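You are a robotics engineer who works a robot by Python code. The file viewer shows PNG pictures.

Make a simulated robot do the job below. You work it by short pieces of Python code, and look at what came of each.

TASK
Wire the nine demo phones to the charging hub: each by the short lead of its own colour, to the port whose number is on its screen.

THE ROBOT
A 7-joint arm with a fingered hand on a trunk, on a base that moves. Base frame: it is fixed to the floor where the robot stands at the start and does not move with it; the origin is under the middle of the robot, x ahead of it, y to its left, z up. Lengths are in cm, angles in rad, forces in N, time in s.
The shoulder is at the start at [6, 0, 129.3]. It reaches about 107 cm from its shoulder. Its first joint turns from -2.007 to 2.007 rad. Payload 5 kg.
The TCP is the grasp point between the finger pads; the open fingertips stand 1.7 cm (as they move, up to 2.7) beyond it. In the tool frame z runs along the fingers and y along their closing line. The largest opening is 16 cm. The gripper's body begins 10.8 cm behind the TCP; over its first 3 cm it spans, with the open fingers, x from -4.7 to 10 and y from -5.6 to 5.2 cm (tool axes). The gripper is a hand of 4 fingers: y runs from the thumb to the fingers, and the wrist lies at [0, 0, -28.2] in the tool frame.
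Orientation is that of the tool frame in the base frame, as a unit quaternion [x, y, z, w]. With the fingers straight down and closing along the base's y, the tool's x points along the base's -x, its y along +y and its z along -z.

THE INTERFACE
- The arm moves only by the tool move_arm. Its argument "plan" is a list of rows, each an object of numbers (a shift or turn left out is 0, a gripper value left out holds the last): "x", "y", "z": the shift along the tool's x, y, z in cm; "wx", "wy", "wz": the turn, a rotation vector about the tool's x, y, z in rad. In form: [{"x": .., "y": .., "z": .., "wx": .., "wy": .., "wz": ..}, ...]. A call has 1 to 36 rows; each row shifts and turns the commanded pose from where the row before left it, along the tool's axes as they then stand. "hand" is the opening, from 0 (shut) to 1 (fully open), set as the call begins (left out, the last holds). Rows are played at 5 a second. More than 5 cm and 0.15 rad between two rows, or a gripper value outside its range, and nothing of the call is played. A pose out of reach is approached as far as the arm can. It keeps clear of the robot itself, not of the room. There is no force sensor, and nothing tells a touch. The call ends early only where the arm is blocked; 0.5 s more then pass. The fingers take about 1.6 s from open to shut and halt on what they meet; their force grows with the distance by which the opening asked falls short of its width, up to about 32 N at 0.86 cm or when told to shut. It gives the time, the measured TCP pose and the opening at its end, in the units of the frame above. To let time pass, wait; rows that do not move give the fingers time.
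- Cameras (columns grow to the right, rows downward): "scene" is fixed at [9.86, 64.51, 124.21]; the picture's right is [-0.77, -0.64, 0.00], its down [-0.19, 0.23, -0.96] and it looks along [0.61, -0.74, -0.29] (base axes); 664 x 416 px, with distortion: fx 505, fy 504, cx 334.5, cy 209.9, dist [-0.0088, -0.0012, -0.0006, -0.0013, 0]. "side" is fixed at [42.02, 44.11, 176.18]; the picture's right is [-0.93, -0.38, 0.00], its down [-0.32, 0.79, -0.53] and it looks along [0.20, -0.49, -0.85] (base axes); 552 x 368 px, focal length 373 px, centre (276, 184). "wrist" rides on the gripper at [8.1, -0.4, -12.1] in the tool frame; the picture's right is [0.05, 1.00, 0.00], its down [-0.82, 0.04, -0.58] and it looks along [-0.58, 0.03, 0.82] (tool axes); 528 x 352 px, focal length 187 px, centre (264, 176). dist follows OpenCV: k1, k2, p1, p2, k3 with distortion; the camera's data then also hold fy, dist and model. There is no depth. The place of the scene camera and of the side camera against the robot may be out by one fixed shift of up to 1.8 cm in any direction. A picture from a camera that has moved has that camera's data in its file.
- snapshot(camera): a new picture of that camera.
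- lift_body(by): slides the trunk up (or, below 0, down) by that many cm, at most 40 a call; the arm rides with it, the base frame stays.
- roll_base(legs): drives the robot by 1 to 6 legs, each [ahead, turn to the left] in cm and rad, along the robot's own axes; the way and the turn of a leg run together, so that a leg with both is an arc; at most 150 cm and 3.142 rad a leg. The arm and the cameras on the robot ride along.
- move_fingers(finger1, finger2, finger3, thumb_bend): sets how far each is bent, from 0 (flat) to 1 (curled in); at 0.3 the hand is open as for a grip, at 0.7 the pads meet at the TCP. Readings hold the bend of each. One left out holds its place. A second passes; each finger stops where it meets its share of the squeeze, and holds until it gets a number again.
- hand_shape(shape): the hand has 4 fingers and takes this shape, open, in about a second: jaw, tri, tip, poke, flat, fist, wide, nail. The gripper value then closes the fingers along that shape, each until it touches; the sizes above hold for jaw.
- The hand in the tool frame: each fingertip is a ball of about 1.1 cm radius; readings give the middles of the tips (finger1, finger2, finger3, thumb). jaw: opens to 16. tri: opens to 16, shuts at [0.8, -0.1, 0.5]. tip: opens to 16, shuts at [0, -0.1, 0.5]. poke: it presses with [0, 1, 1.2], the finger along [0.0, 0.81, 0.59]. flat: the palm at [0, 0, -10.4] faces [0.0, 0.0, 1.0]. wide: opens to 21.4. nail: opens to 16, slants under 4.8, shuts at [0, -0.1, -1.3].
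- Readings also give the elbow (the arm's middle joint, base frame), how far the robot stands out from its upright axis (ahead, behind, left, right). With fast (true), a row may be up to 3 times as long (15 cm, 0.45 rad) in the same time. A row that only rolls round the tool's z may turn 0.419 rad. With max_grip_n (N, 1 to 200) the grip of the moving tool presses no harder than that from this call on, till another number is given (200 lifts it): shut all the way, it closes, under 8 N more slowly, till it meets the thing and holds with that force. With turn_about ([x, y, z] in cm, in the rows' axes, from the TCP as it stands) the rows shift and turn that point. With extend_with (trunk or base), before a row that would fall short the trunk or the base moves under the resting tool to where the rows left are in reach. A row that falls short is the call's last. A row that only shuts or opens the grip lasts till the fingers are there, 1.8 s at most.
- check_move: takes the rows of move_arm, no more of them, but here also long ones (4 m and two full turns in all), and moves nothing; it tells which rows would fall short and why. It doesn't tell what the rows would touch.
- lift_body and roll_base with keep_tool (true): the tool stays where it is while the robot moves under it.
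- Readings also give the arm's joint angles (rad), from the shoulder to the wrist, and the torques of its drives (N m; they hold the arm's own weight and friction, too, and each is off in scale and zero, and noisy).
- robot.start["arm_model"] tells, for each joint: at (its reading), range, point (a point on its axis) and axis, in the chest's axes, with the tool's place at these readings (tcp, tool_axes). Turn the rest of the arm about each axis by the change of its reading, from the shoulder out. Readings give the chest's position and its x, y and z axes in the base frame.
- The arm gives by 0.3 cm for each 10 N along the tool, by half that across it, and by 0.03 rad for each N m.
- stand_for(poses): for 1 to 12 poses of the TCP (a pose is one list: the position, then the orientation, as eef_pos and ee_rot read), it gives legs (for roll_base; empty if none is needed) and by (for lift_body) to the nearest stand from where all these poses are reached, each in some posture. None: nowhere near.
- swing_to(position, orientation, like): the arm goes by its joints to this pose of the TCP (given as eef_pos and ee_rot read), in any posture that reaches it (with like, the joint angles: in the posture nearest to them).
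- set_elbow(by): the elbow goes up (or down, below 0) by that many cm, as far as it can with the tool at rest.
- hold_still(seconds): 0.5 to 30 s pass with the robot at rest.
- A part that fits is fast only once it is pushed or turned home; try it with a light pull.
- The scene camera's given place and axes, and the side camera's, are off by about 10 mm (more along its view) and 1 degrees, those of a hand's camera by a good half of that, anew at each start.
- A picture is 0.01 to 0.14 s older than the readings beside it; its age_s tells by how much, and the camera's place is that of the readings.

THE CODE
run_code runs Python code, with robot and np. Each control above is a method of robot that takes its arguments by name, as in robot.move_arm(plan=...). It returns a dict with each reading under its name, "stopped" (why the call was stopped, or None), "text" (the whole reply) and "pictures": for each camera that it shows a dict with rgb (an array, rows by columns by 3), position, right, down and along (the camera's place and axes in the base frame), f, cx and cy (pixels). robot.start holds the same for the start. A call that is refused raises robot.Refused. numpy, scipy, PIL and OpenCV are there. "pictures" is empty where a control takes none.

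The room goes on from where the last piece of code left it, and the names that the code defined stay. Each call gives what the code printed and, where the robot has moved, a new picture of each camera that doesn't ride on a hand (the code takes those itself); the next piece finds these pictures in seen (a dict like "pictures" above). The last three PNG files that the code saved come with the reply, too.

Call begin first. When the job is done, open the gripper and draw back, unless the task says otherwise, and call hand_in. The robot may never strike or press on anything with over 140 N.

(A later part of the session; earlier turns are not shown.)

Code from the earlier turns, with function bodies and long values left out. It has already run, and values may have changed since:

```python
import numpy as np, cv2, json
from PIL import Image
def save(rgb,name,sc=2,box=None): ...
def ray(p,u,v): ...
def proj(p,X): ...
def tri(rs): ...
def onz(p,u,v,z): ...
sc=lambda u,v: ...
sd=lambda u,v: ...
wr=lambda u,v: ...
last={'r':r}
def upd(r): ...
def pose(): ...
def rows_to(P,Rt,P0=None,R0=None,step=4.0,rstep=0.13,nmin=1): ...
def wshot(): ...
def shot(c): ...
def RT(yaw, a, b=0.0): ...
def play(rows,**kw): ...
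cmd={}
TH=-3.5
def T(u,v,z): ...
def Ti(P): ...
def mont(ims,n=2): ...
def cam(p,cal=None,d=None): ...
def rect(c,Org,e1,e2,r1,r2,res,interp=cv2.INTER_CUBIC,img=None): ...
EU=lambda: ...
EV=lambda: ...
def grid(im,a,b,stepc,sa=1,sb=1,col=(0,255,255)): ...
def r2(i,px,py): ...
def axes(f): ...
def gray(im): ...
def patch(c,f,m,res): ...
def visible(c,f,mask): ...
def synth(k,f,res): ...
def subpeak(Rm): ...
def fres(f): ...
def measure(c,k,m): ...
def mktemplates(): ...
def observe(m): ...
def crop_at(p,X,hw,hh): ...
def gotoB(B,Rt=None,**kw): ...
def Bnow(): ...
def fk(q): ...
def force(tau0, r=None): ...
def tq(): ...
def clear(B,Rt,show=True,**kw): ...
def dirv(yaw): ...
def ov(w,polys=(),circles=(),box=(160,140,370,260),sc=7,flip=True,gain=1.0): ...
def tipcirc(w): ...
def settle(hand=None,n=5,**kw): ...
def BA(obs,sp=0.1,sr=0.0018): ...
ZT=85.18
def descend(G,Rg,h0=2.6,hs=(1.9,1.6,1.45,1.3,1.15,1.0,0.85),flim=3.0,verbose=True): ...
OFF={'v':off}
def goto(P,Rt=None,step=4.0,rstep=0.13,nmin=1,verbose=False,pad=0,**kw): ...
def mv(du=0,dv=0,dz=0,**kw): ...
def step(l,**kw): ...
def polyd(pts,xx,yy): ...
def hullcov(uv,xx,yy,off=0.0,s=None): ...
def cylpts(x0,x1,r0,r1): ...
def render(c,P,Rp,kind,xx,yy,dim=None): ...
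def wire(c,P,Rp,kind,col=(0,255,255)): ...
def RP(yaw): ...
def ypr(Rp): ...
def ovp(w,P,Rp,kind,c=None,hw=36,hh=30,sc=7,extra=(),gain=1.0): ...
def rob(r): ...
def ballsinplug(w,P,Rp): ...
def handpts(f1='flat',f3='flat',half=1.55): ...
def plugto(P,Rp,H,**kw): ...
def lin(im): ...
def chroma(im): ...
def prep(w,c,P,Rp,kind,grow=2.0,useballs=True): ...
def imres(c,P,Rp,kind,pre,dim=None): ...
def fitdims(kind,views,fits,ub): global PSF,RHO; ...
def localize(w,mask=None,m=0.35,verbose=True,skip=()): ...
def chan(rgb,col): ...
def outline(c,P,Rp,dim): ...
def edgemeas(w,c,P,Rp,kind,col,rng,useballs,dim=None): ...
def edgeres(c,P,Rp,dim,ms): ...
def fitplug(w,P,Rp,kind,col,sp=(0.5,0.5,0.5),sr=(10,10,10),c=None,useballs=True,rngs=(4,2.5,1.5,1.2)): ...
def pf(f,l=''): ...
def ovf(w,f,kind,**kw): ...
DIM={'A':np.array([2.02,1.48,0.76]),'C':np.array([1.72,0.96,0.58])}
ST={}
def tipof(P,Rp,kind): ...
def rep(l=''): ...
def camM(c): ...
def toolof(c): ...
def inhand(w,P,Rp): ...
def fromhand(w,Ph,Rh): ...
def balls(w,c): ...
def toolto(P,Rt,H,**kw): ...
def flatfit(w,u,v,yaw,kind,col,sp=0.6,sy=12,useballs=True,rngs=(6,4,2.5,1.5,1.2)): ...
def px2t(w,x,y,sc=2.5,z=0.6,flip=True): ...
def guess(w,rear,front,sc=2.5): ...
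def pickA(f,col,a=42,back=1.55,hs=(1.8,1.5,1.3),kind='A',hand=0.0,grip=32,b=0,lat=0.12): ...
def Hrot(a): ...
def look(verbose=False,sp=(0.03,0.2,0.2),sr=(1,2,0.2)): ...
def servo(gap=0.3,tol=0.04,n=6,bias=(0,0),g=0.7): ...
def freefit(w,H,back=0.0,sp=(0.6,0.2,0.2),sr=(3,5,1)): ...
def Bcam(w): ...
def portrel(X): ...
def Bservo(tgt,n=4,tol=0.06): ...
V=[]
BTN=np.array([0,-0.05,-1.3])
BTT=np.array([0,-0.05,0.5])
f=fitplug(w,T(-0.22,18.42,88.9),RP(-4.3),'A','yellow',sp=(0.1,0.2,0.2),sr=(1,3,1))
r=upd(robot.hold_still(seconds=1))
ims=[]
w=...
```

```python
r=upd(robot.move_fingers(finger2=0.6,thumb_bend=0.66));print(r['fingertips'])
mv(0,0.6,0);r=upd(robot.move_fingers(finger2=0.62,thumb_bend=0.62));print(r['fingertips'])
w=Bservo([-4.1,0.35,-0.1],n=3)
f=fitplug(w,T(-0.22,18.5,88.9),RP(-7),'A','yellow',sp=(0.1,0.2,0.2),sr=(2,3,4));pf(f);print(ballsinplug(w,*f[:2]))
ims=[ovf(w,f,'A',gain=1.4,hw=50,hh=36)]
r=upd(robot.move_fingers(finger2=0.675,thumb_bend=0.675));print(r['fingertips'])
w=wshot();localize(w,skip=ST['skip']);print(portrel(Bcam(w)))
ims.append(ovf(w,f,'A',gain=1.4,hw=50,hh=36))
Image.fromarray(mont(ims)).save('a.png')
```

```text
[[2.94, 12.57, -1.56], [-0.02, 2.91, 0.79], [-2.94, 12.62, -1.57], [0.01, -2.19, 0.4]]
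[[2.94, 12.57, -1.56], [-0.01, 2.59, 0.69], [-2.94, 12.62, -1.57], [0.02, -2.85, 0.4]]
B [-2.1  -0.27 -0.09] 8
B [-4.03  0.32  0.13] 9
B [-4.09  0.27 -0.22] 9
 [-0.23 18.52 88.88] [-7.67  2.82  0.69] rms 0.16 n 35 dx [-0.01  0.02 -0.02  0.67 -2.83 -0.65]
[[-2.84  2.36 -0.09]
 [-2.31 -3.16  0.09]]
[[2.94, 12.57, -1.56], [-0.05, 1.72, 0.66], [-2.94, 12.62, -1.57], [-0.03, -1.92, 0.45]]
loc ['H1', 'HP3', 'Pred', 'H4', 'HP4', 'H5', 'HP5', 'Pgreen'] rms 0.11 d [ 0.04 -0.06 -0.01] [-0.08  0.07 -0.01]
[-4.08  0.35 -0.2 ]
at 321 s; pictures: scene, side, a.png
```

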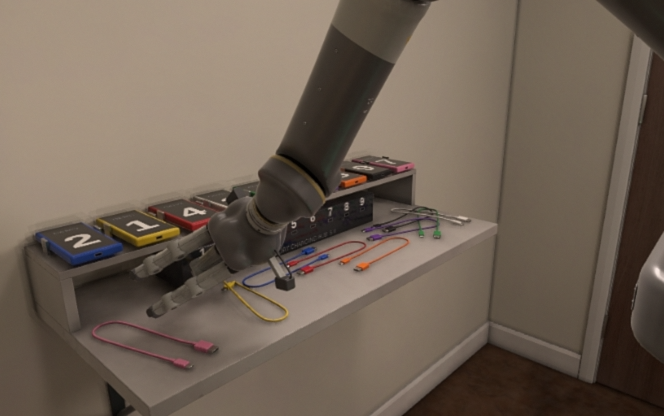

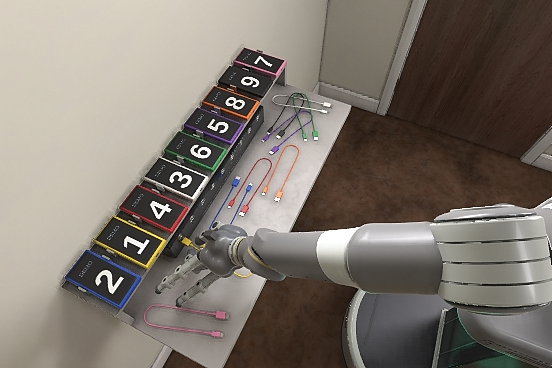

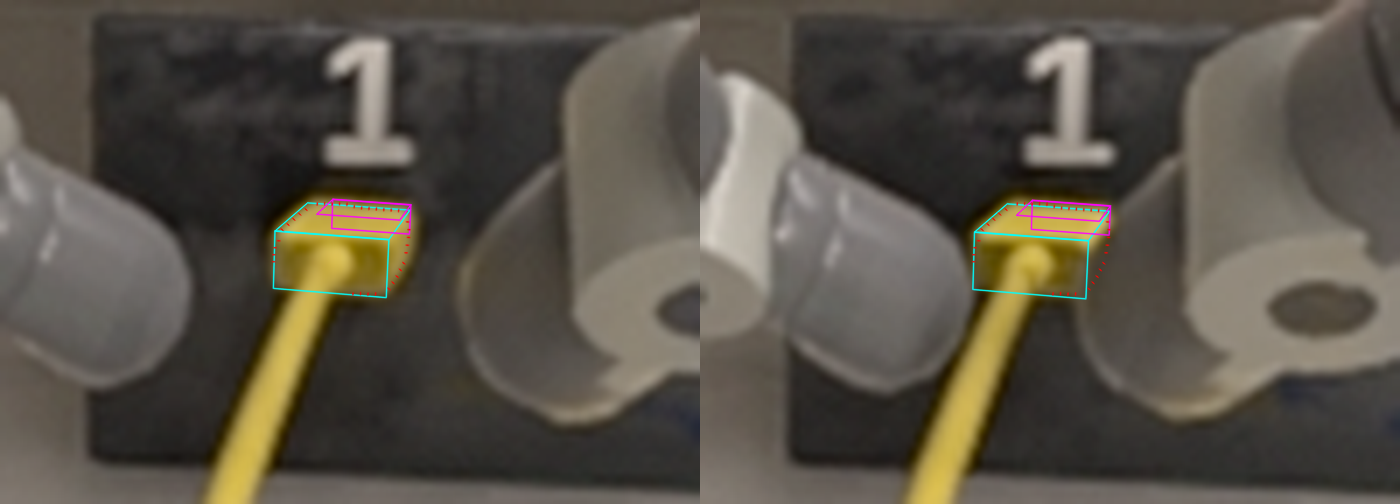

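```python
w=Bservo([-3.55,0.42,-0.12],n=2)
r=upd(robot.move_fingers(finger2=0.692,thumb_bend=0.692));print(r['fingertips'])
PW=[wshot()];localize(PW[0],skip=ST['skip'],verbose=False)
ST['t0']=tq()
w=Bservo([-3.55,-0.03,0.0],n=3);PW.append(w);print(force(ST['t0']))
ST['t0']=tq()
def pushB(umax,Fmax=22,n=14,step=0.2,vz=(0,0)):
    w=wshot();localize(w,skip=ST['skip'],verbose=False);b=portrel(Bcam(w));F=np.zeros(3)
    for i in range(n):
        c=np.clip(0.7*(np.array(vz)-b[1:]),-0.15,0.15)
        mv(step,c[0],c[1]);w=wshot();k=localize(w,skip=ST['skip'],verbose=False);F=force(ST['t0']);PW.append(w);b=portrel(Bcam(w))
        print(i,'B',b,k,'F',F,last['r']['fingertips'][1],last['r']['fingertips'][3])
        if F[0]>Fmax or b[0]>umax: break
pushB(-2.4)
Image.fromarray(mont([ovp(x,ST['port']-1.3*EU(),RP(0),'A',gain=1.4,hw=28,hh=26) for x in PW[:2]+PW[3::2]+PW[-1:]],4)).save('a.png')
```

```text
B [-4.08  0.35 -0.2 ] 8
B [-3.64  0.42  0.03] 8
[[2.94, 12.57, -1.56], [-0.09, 1.29, 0.69], [-2.94, 12.62, -1.57], [-0.02, -1.52, 0.42]]
B [-3.65  0.45 -0.15] 7
B [-3.59  0.07  0.06] 8
B [-3.54 -0.07 -0.08] 8
[-1.97 -0.01  1.14]
0 B [-3.49  0.04  0.06] 8 F [ 3.77  0.05 -1.07] [-0.01, 1.18, 0.61] [-0.06, -1.46, 0.41]
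1 B [-3.41  0.1   0.06] 7 F [ 8.67  0.18 -0.26] [-0.03, 1.44, 0.63] [0.01, -1.42, 0.36]
2 B [-3.4 -0.1  0. ] 8 F [13.02 -2.72 -1.62] [0.02, 1.08, 0.7] [-0.02, -1.81, 0.38]
3 B [-3.02  0.33 -0.07] 7 F [12.87  2.79 -1.18] [-0.01, 1.74, 0.55] [0.02, -1.27, 0.49]
4 B [-3.02 -0.09 -0.01] 8 F [14.81 -3.01 -2.81] [0.01, 1.22, 0.6] [-0.04, -1.87, 0.42]
5 B [-2.77  0.25 -0.05] 7 F [16.92  4.04 -2.61] [0.04, 1.76, 0.7] [-0.02, -1.26, 0.5]
6 B [-2.71 -0.18 -0.02] 7 F [14.27 -2.83 -1.6 ] [-0.02, 1.43, 0.77] [-0.02, -1.62, 0.44]
7 B [-2.52  0.12 -0.01] 8 F [ 6.87 -0.12 -1.57] [-0.05, 1.53, 0.72] [-0.02, -1.94, 0.37]
8 B [-1.61 -0.06 -0.02] 7 F [ 2.11 -0.87  1.35] [0.02, 1.68, 0.76] [-0.03, -1.69, 0.46]
at 332 s; pictures: scene, side, a.png
```

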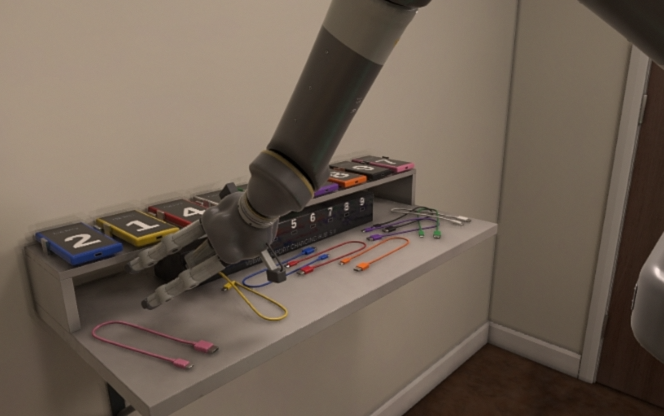

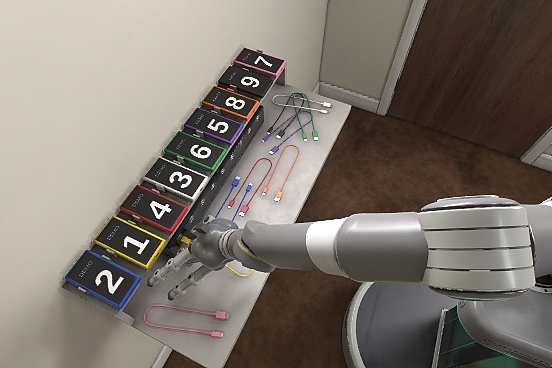

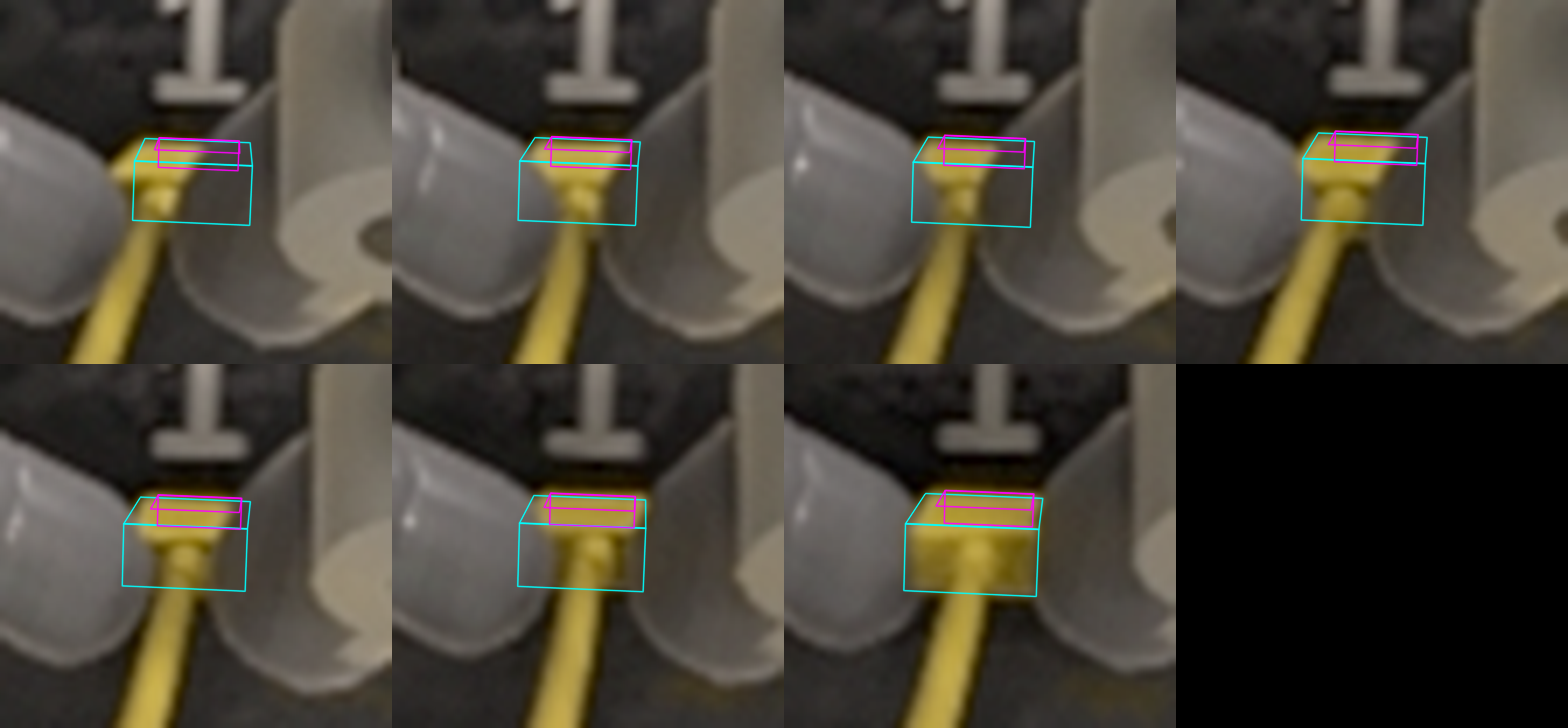

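```python
r=upd(robot.move_fingers(finger2=0.6,thumb_bend=0.6));print(r['fingertips'])
mv(-1.5,0,1.0,step=1)
def inspect(v,z,kind,col,views=((-4.5,5,15),(-4.5,4.5,-10)),gap=0.3,dv=0):
    ims=[];out=[]
    for u,dz,a in views:
        gotoB(T(u,v+dv,z+dz),RT(TH,a),pad=1);w=wshot();localize(w,skip=ST['skip'],verbose=False)
        f=fitplug(w,ST['port']-(DIM[kind][0]/2+gap)*EU(),RP(0),kind,col,sp=(0.4,0.15,0.05),sr=(3,3,4));pf(f)
        fr=portrel(f[0]+f[1].apply([DIM[kind][0]/2,0,0]));print('  front of body rel. port',fr);out.append(fr[0]);ims.append(ovf(w,f,kind,gain=1.5,sc=10))
    Image.fromarray(mont(ims)).save('a.png');return out
inspect(18.3,89,'A','yellow')
```

```text
[[2.94, 12.57, -1.56], [0.03, 3.11, 0.73], [-2.94, 12.62, -1.57], [-0.04, -3.46, 0.45]]
 [ 0.16 18.25 88.99] [-0.88  2.09 -0.55] rms 0.17 n 41 dx [ 0.21 -0.04  0.01 -0.57 -2.09 -0.89]
  front of body rel. port [-0.09 -0.06  0.05]
 [ 0.19 18.26 88.98] [ 1.19  0.36 -0.18] rms 0.08 n 43 dx [ 0.24 -0.03  0.   -0.18 -0.36  1.19]
  front of body rel. port [-0.06 -0.01  0.01]
at 336 s; pictures: scene, side, a.png
```

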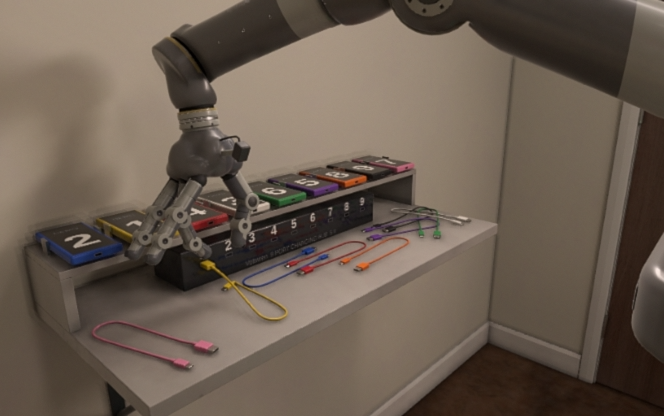

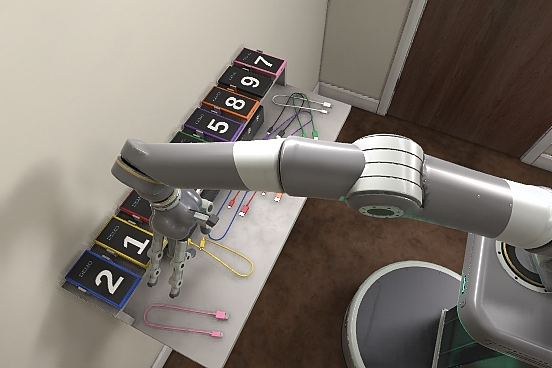

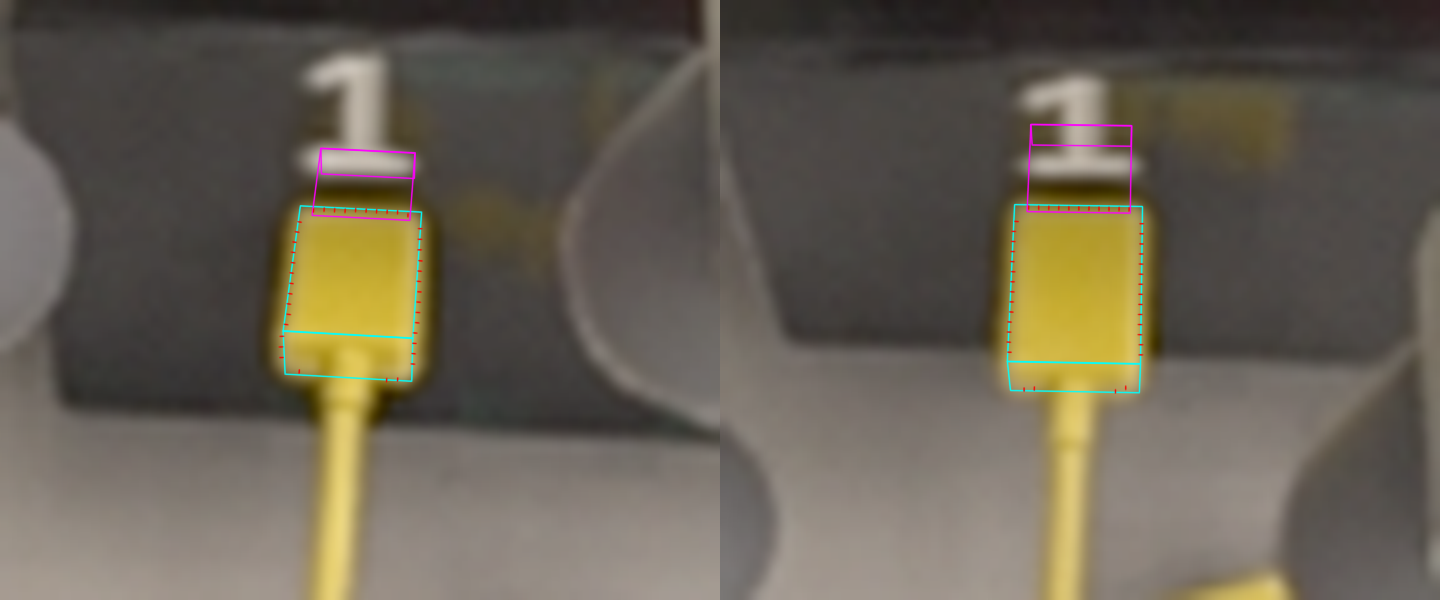

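```python
def ortho(w,vr=(-47,43),ur=(-25,4),res=0.06,z=0.3,st=5):
    im,a,b=rect(cam(w),T(0,0,ZT+z),-EV(),-EU(),(-vr[1],-vr[0]),(-ur[1],-ur[0]),res)
    return grid(im,a,b,st,-1,-1,(0,160,160))
def survey(v=0,h=30,name='a.png',u=-7,**kw):
    p=Ti(pose()[0])
    if p[2]<ZT+16: goto(T(min(p[0],-5),p[1],ZT+16))
    goto(T(u,v,ZT+h),RT(TH,0),pad=2);w=wshot();Image.fromarray(ortho(w,**kw)).save(name);return w
goto(T(-7,18,104),RT(TH,0))
r=upd(robot.hand_shape(shape='nail'));BT=BTN
w=survey(0,28,u=-6);save(w['rgb'][::-1,::-1],'b.png',2)
```

```text
at 340 s; pictures: scene, side, a.png, b.png
```

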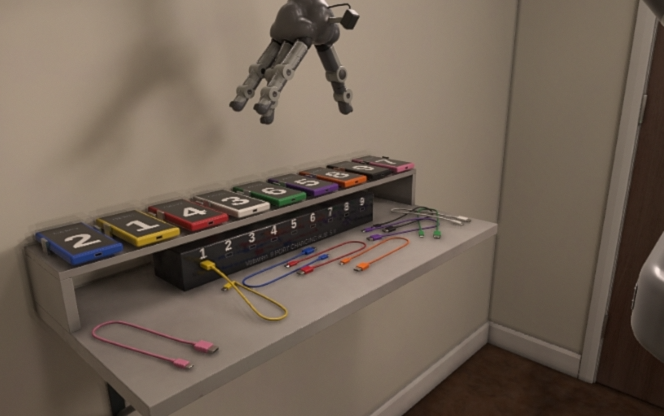

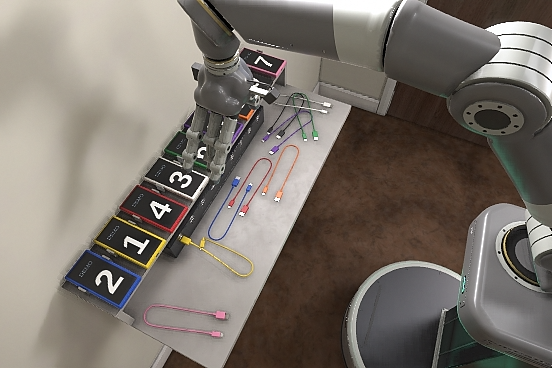

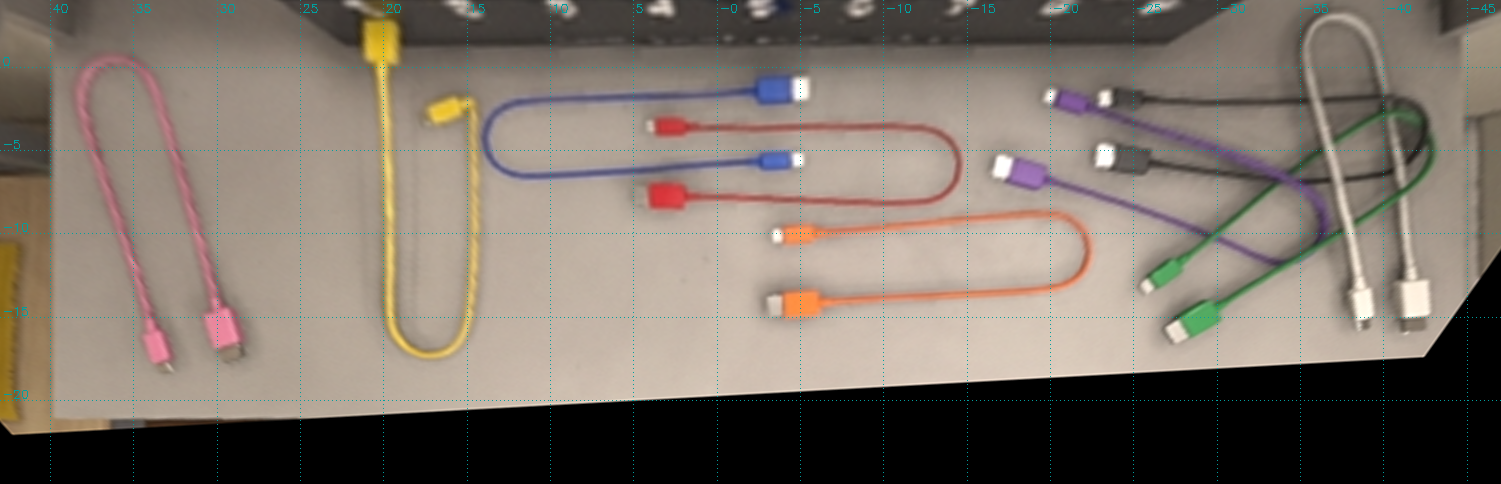

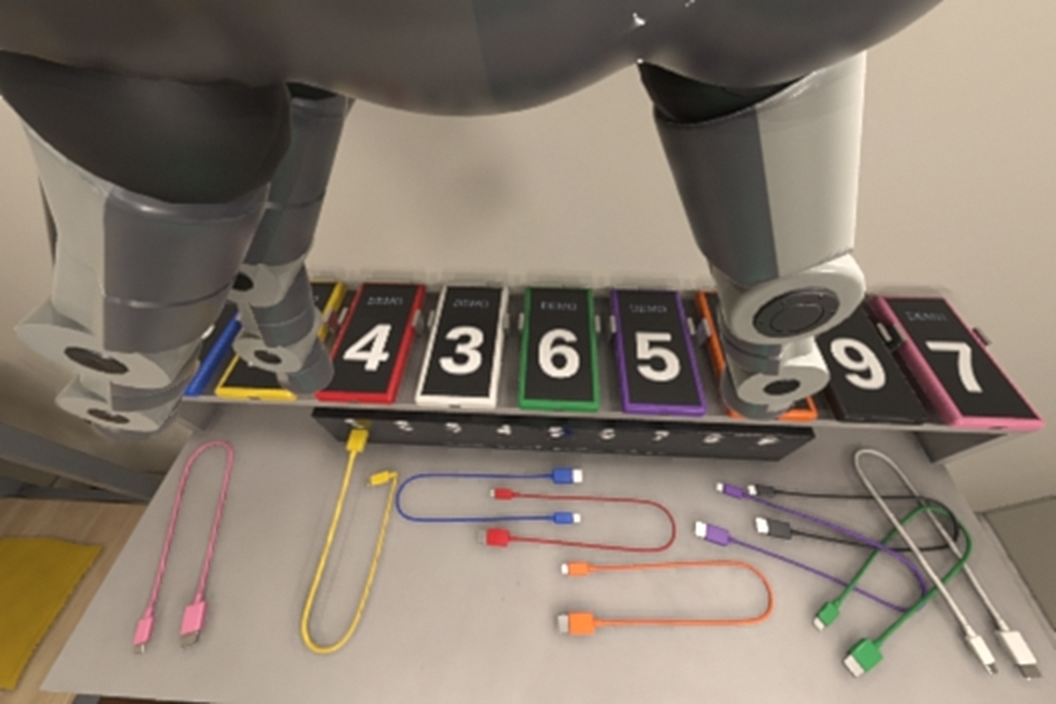

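```python
gotoB(T(-5,14,ZT+12),RT(TH,0),pad=1)
gotoB(T(-6,12,ZT+7),RT(TH,5),pad=1);w=wshot();localize(w)
save(w['rgb'][::-1,::-1],'a.png',5,(120,110,380,352))
gotoB(T(-8,10,ZT+6),RT(TH+35,25),pad=1);w2=wshot();localize(w2)
save(w2['rgb'][::-1,::-1],'b.png',2.5)
```

```text
loc ['H1', 'H2', 'HP2', 'H3', 'HP3', 'Pred', 'HP4', 'Pgreen', 'H6', 'HP6'] rms 0.12 d [ 0.07 -0.08  0.12] [-0.03 -0.04 -0.03]
loc ['H1', 'H2', 'HP2', 'H3', 'HP3', 'Pred', 'H5', 'HP5'] rms 0.08 d [-0.04  0.04 -0.03] [ 0.05 -0.    0.08]
at 345 s; pictures: scene, side, a.png, b.png
```

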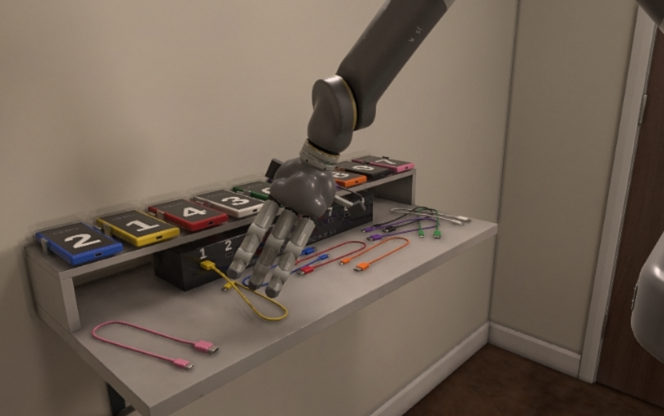

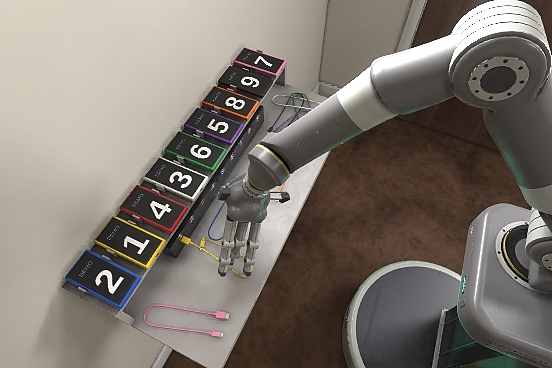

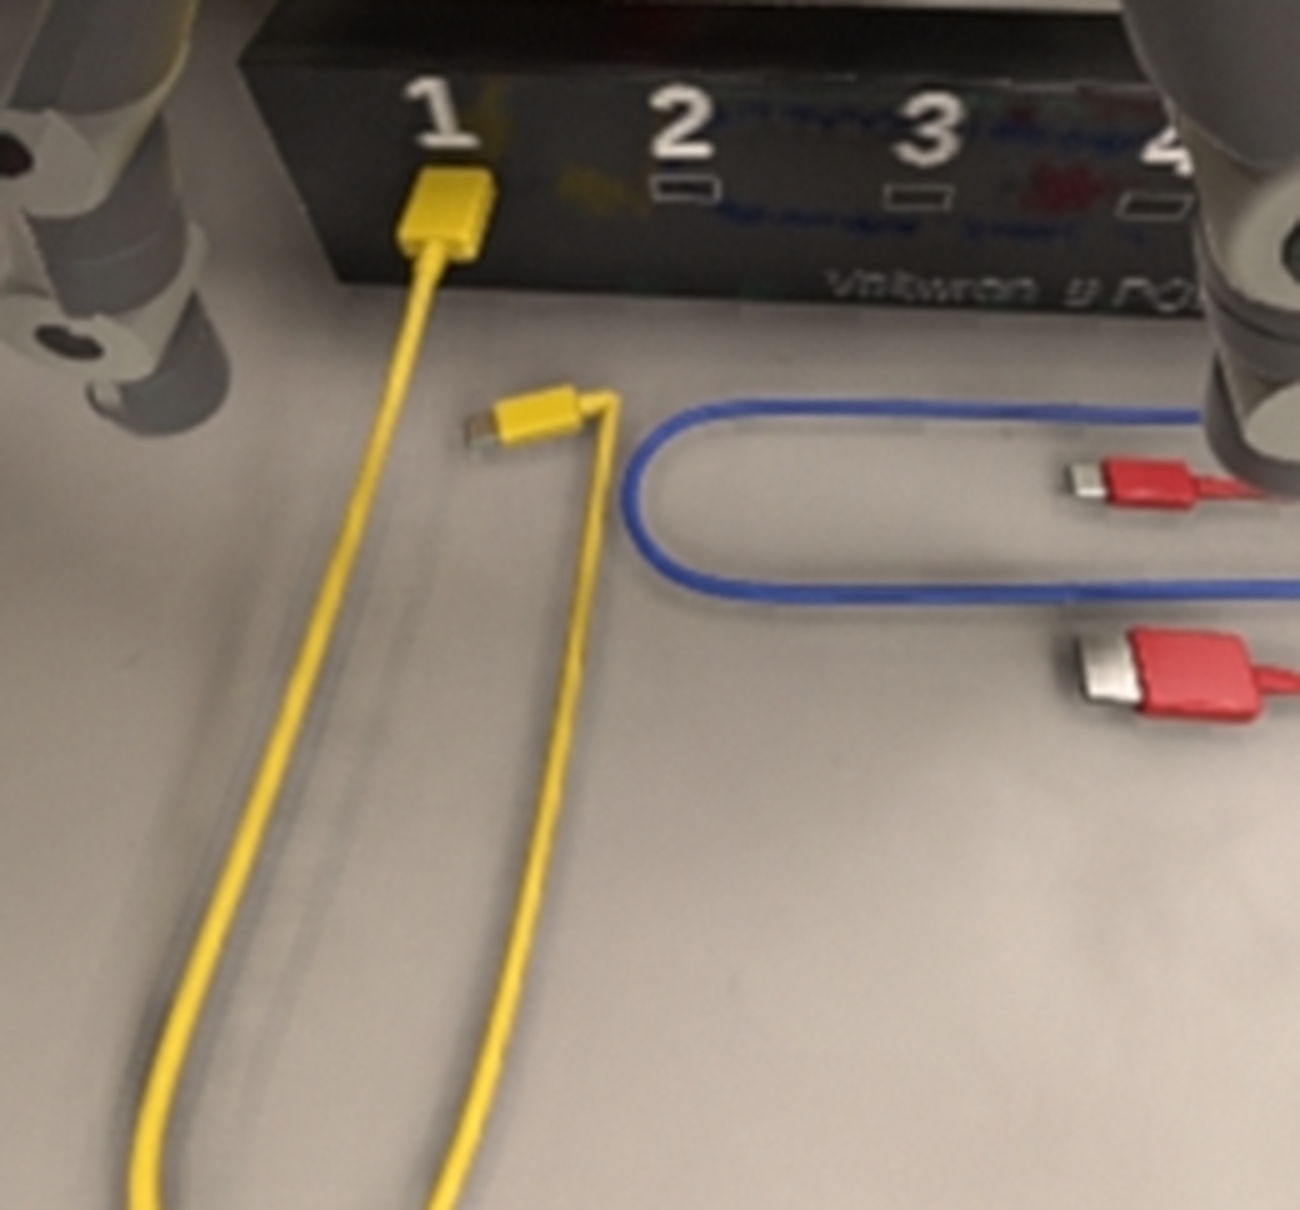

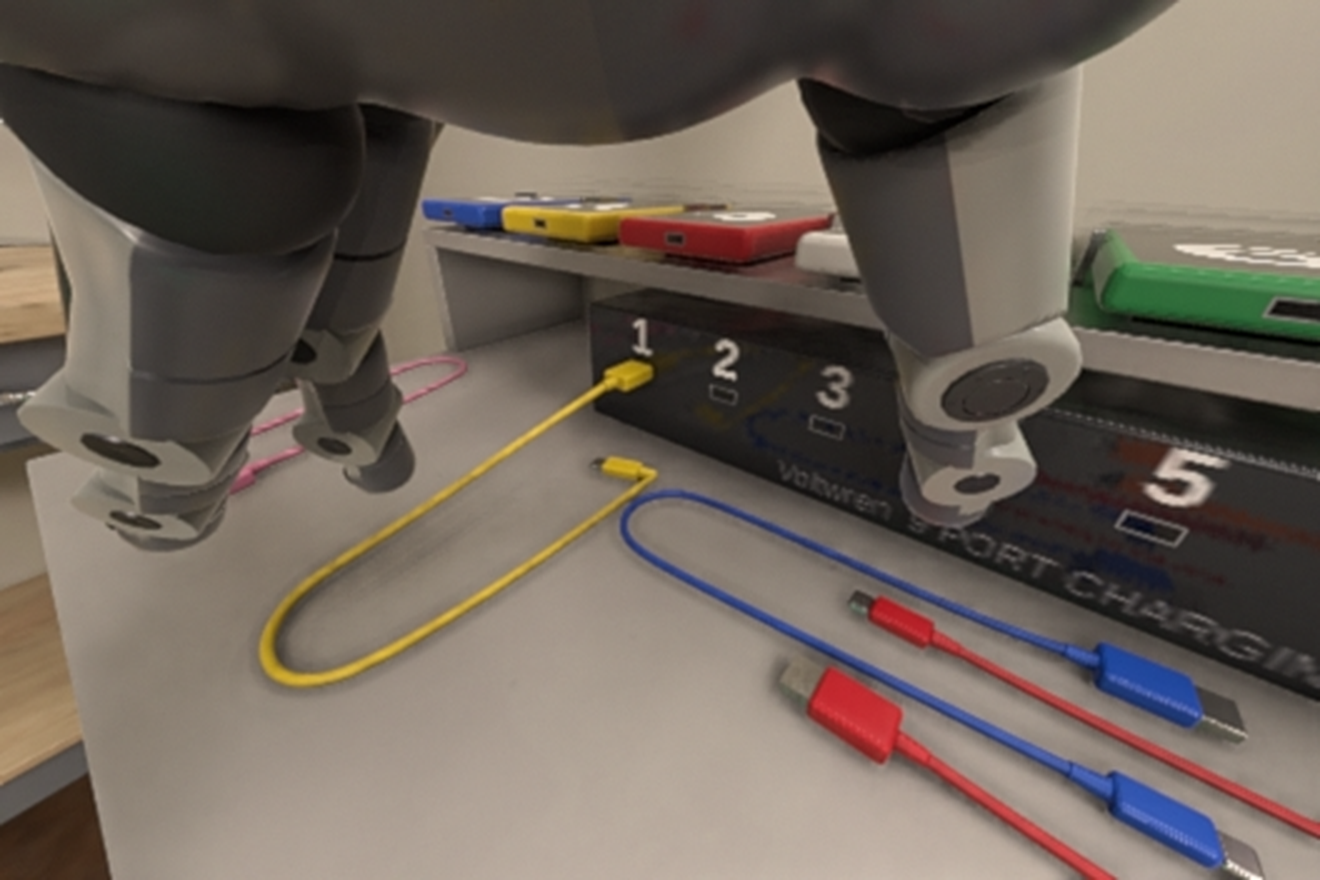

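```python
goto(T(-12,10,ZT+18),RT(TH,0))
r=upd(robot.hand_shape(shape='poke'));r=upd(robot.hold_still(seconds=4));print(r['fingertips'],r['bend'])
goto([40,32,112],RT(-30,0));goto([31,38,113],RT(-50,0),pad=1)
p=shot('scene');save(crop_at(p,pose()[0]+[0,0,5],200,150),'a.png',2.5)
save(wshot()['rgb'][::-1,::-1],'b.png',1.6)
```

```text
[[3.07, 1.45, -3.95], [-0.05, 1.45, -3.88], [-3.05, 1.35, -3.93], [-0.02, 0.11, 0.33]] [0.81, 0.8, 0.81, 0.35]
at 356 s; pictures: scene, side, a.png, b.png
```

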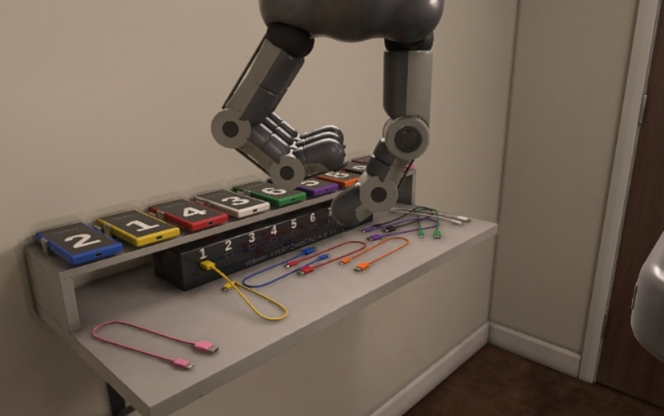

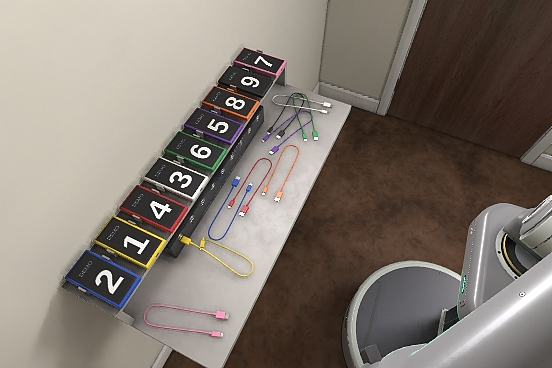

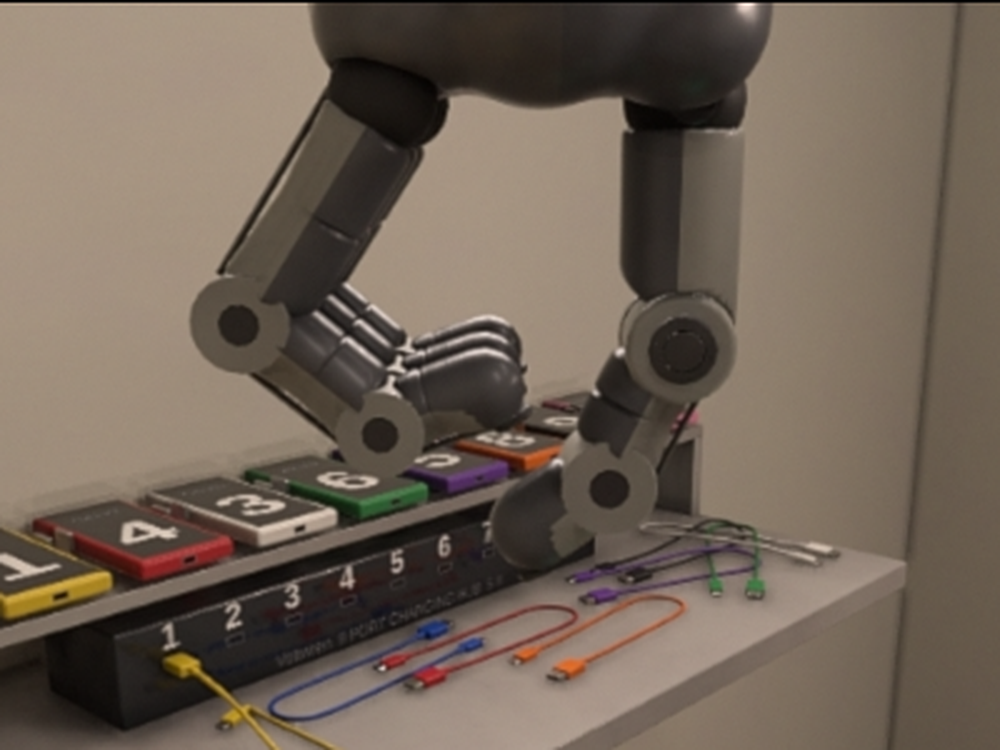

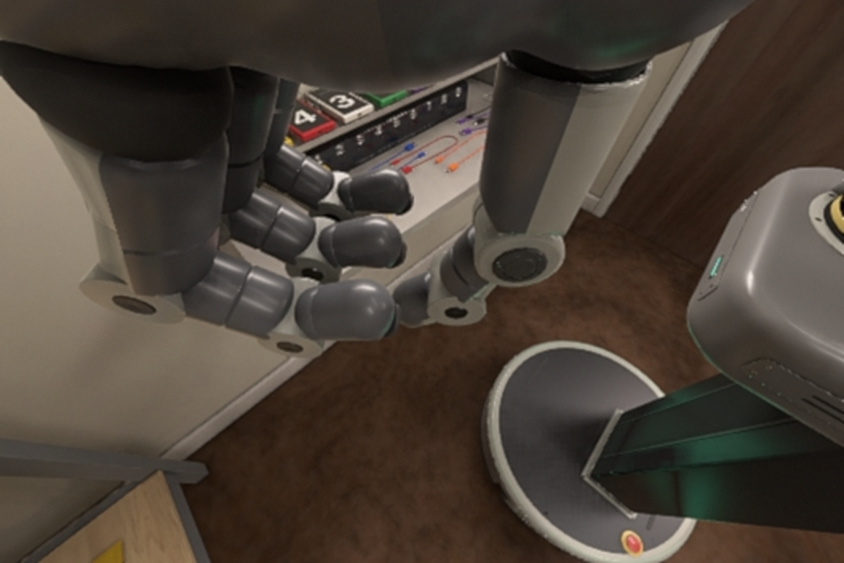

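```python
BTP=np.array([0,0.11,0.33])
_hp=handpts
def handpts(shape='nail',**kw):
    if shape=='nail': return _hp(**kw)
    L=[]
    def chain(nm,ps):
        for (a,ra),(b,rb) in zip(ps[:-1],ps[1:]):
            for t in np.linspace(0,1,5): L.append((nm,np.array(a)*(1-t)+np.array(b)*t,ra*(1-t)+rb*t))
    if shape=='poke':
        chain('thumb',[((0,0.11,0.33),1.2),((0,-2.2,-1.2),1.4),((0,-4,-4.8),1.7),((0,-4,-11),1.8)])
        for nm,x in(('f1',3),('f2',0),('f3',-3)): chain(nm,[((x,1.45,-3.9),1.0),((x,4.1,-3.0),1.25),((x,7.1,-5.4),1.4),((x,4,-10),1.5)])
        return L+[l for l in _hp() if l[0] in('palm','cam','wrist')]
    if shape=='tip':
        half=kw.get('half',1.4)
        chain('thumb',[((0,-half-0.2,0.4),1.2),((0,-half-1.4,-2.0),1.4),((0,-half*0.6-4.2,-5.6),1.8),((0,-4.5,-11),2.2)])
        chain('f2',[((0,half,0.6),1.0),((0,half+1.7,-1.2),1.25),((0,half*0.5+4,-5),1.4),((0,3.8,-10),1.5)])
        return L+[l for l in _hp() if l[0] not in('thumb','f2')]
BT=BTP
Rk=RT(TH,35,10)
clear(T(-0.55,16.2,ZT+1.35),Rk,shape='poke')
goto([50,25,110],RT(TH,0))
gotoB(T(-4,16.2,ZT+10),Rk,pad=1)
OFF['v']=Bnow()-T(-4,16.2,ZT+10);print(OFF)
gotoB(T(-1.0,16.2,ZT+4)-OFF['v'],Rk,step=1.5,pad=1)
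w=wshot();localize(w);p,R=toolof(cam(w));b=p+R.apply(BT);print(Ti(b));OFF['v']+=b-T(-1.0,16.2,ZT+4);print(OFF)
gotoB(T(-0.5,16.2,ZT+2.4)-OFF['v'],Rk,step=1);t0=tq()
gotoB(T(-0.5,16.2,ZT+1.45)-OFF['v'],Rk,step=0.5);print(force(t0),Ti(Bnow()))
w=wshot();save(w['rgb'][::-1,::-1],'a.png',2)
gotoB(T(-7.5,16.2,ZT+1.45)-OFF['v'],Rk,step=0.8);print(force(t0),Ti(Bnow()))
w=wshot();save(w['rgb'][::-1,::-1],'b.png',2)
```

```text
clear {'f3/hub': 0.05, 'thumb/table': 0.13, 'thumb/hub': 0.65, 'f3/shelf': 1.09, 'f3/phones': 1.34}
{'v': array([0.16, 0.23, 0.64])}
loc ['H4', 'HP4', 'H5', 'HP5'] rms 0.07 d [-0.17  0.04  0.02] [-0.09  0.02 -0.07]
[-1.29 16.08 88.87]
{'v': array([-0.13,  0.13,  0.33])}
[-1.1  -0.4   0.62] [-0.44 16.26 86.73]
[-2.27  0.16 -8.61] [-7.4  16.25 86.98]
at 365 s; pictures: scene, side, a.png, b.png
```

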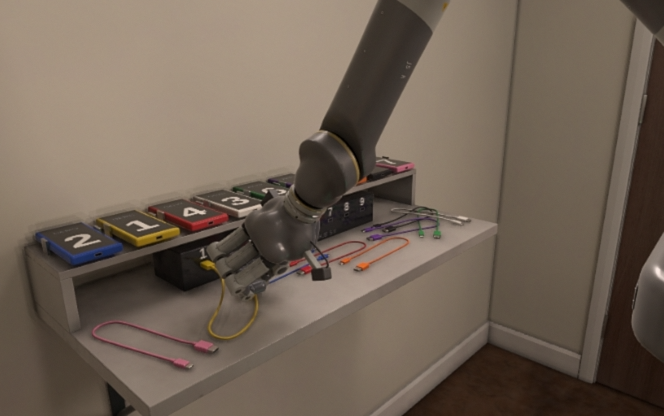

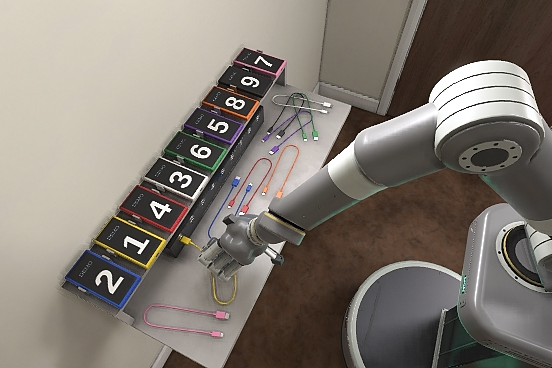

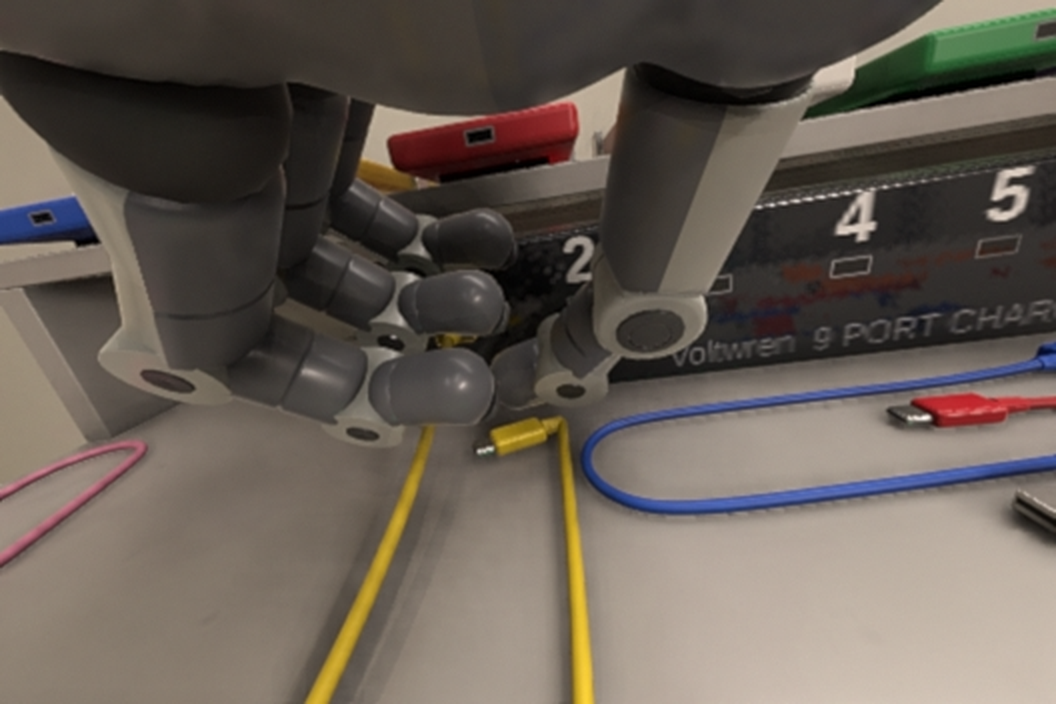

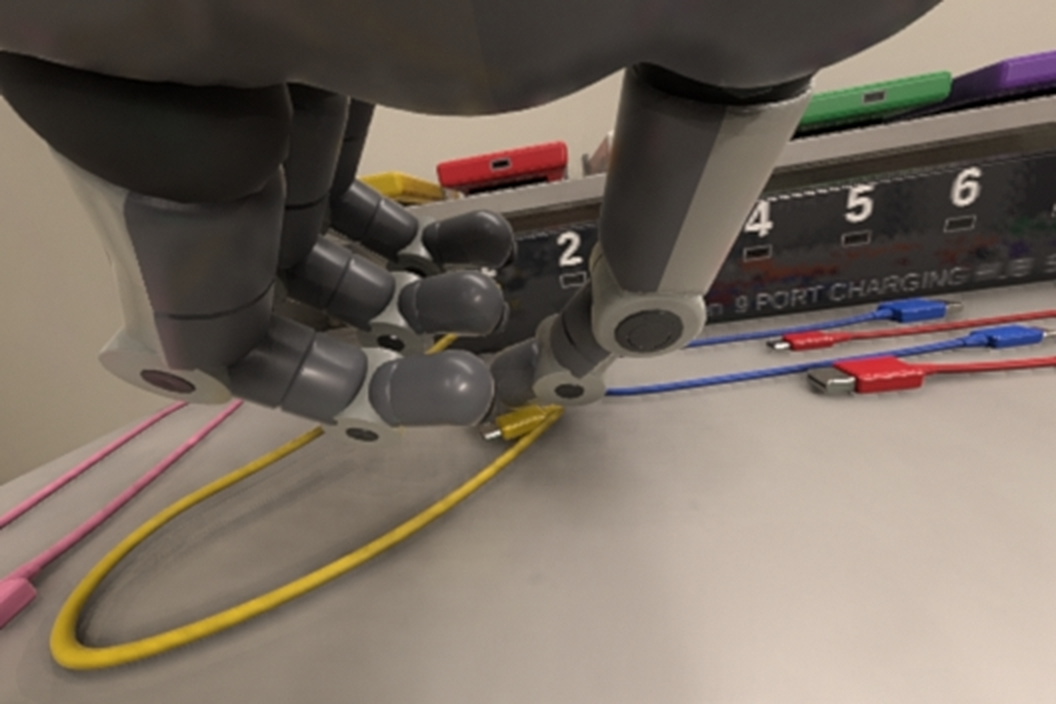

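```python
mv(dz=3,step=1);mv(dz=7)
goto(T(-6,12,ZT+18),RT(TH,0))
r=upd(robot.hand_shape(shape='nail'));BT=BTN
r=upd(robot.hold_still(seconds=3))
w=survey(12,17,u=-6,vr=(-15,43),res=0.04)
```

```text
at 373 s; pictures: scene, side, a.png
```

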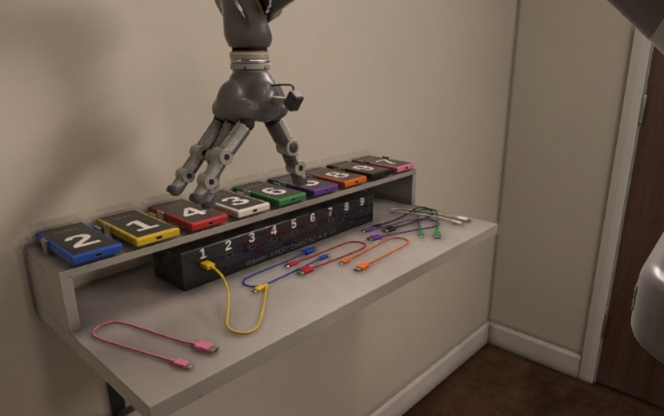

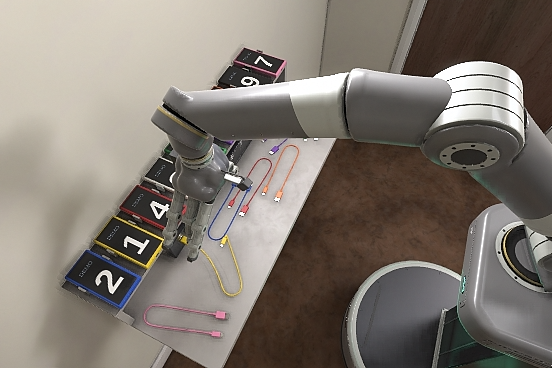

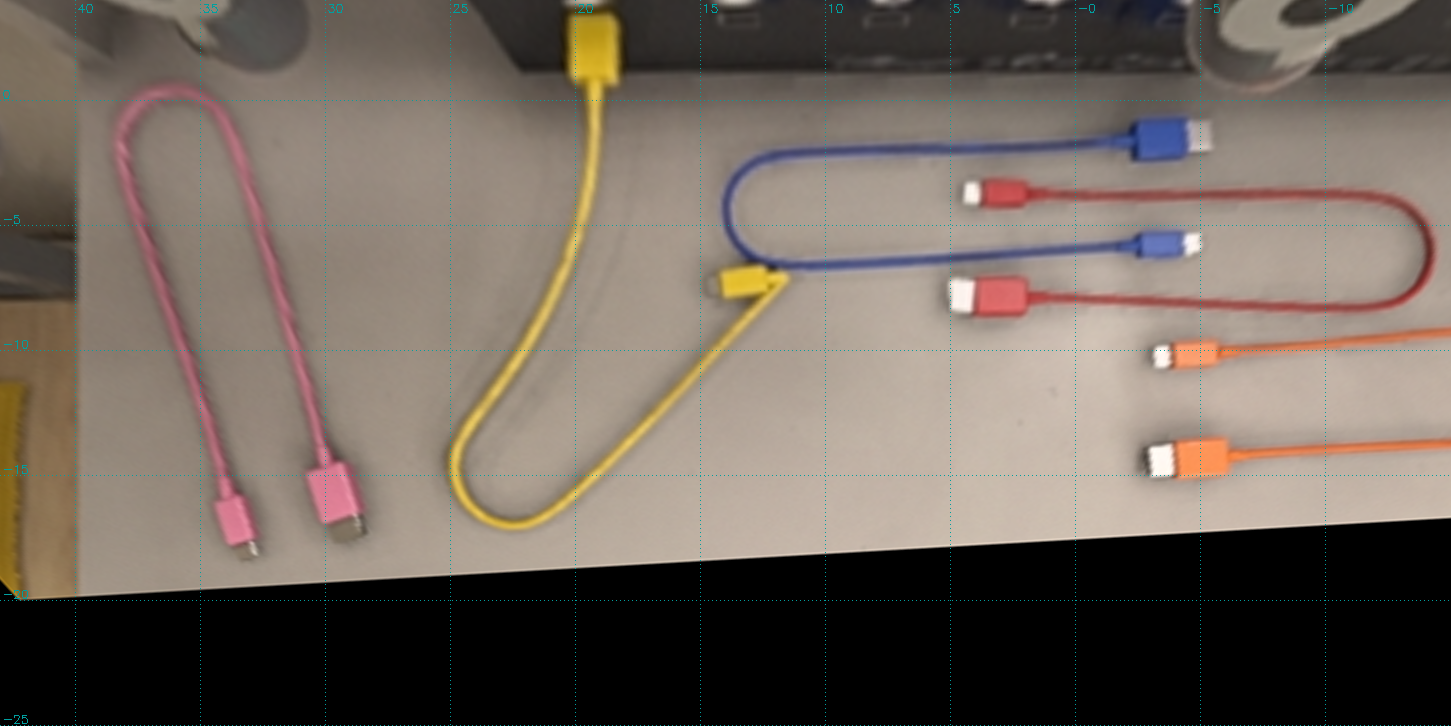

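```python
def setshape(sh,hand=None):
    global BT
    p=Ti(pose()[0])
    r=upd(robot.hand_shape(shape=sh));r=upd(robot.hold_still(seconds=2.5))
    BT={'nail':BTN,'tip':BTT,'poke':BTP}[sh]
    if hand is not None: r=settle(hand)
    return r
def calib_off(target,verbose=False):
    w=wshot();k=localize(w,verbose=False);p,R=toolof(cam(w));b=p+R.apply(BT)
    if k<3: b=(b+Bnow())/2
    OFF['v']=b-(cmd['P']+cmd['R'].apply(BT))
    if verbose: print('off',OFF['v'],k)
    return w
def toB(u,v,h,Rt=None,**kw): return gotoB(T(u,v,ZT+h)-OFF['v'],Rt,**kw)
def drag(path,yaw=90,a=0,b=-25,h=0.33,flim=3.5,hi=9,pics=None,lift=True):
    Rk=RT(TH+yaw,a,b);u,v=path[0]
    for q in (path[0],path[-1]): 
        o=clear(T(q[0],q[1],ZT+h+1.2),Rk,shape='poke',show=False)
        bad={k:x for k,x in o.items() if x<0.1 and k!='thumb/table'}
        if bad: raise RuntimeError(str(bad))
    toB(u,v,hi,Rk);toB(u,v,h+2.6,step=2,pad=1);calib_off(None);toB(u,v,h+1.8);t0=tq()
    for z in (1.35,1.15,1.0,0.87,0.75):
        toB(u,v,h+z);F=force(t0)
        if F[2]<-flim: break
    print('press at',z,F)
    if pics is not None: pics.append(wshot())
    for q in path[1:]:
        toB(q[0],q[1],h+z,step=0.8)
    print('end',force(t0))
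    if pics is not None: pics.append(wshot())
    if lift: mv(dz=1.5,step=0.5);mv(dz=hi-3)
goto(T(-10,12,ZT+17),RT(TH+45,0));setshape('poke')
PICS=[]
drag([(-7.9,12.4),(-13.0,10.2)],pics=PICS)
toB(-12,6,10,RT(TH+90,0),pad=1);w=wshot()
save(mont([x['rgb'][::-1,::-1] for x in PICS]),'b.png',1.4)
goto(T(-6,12,ZT+17),RT(TH,0));setshape('nail')
w=survey(12,17,u=-7,vr=(-15,43),res=0.045)
```

```text
press at 1.35 [ 0.23  0.4  -5.29]
end [ 1.88 -0.28 -5.47]
at 396 s; pictures: scene, side, b.png, a.png
```

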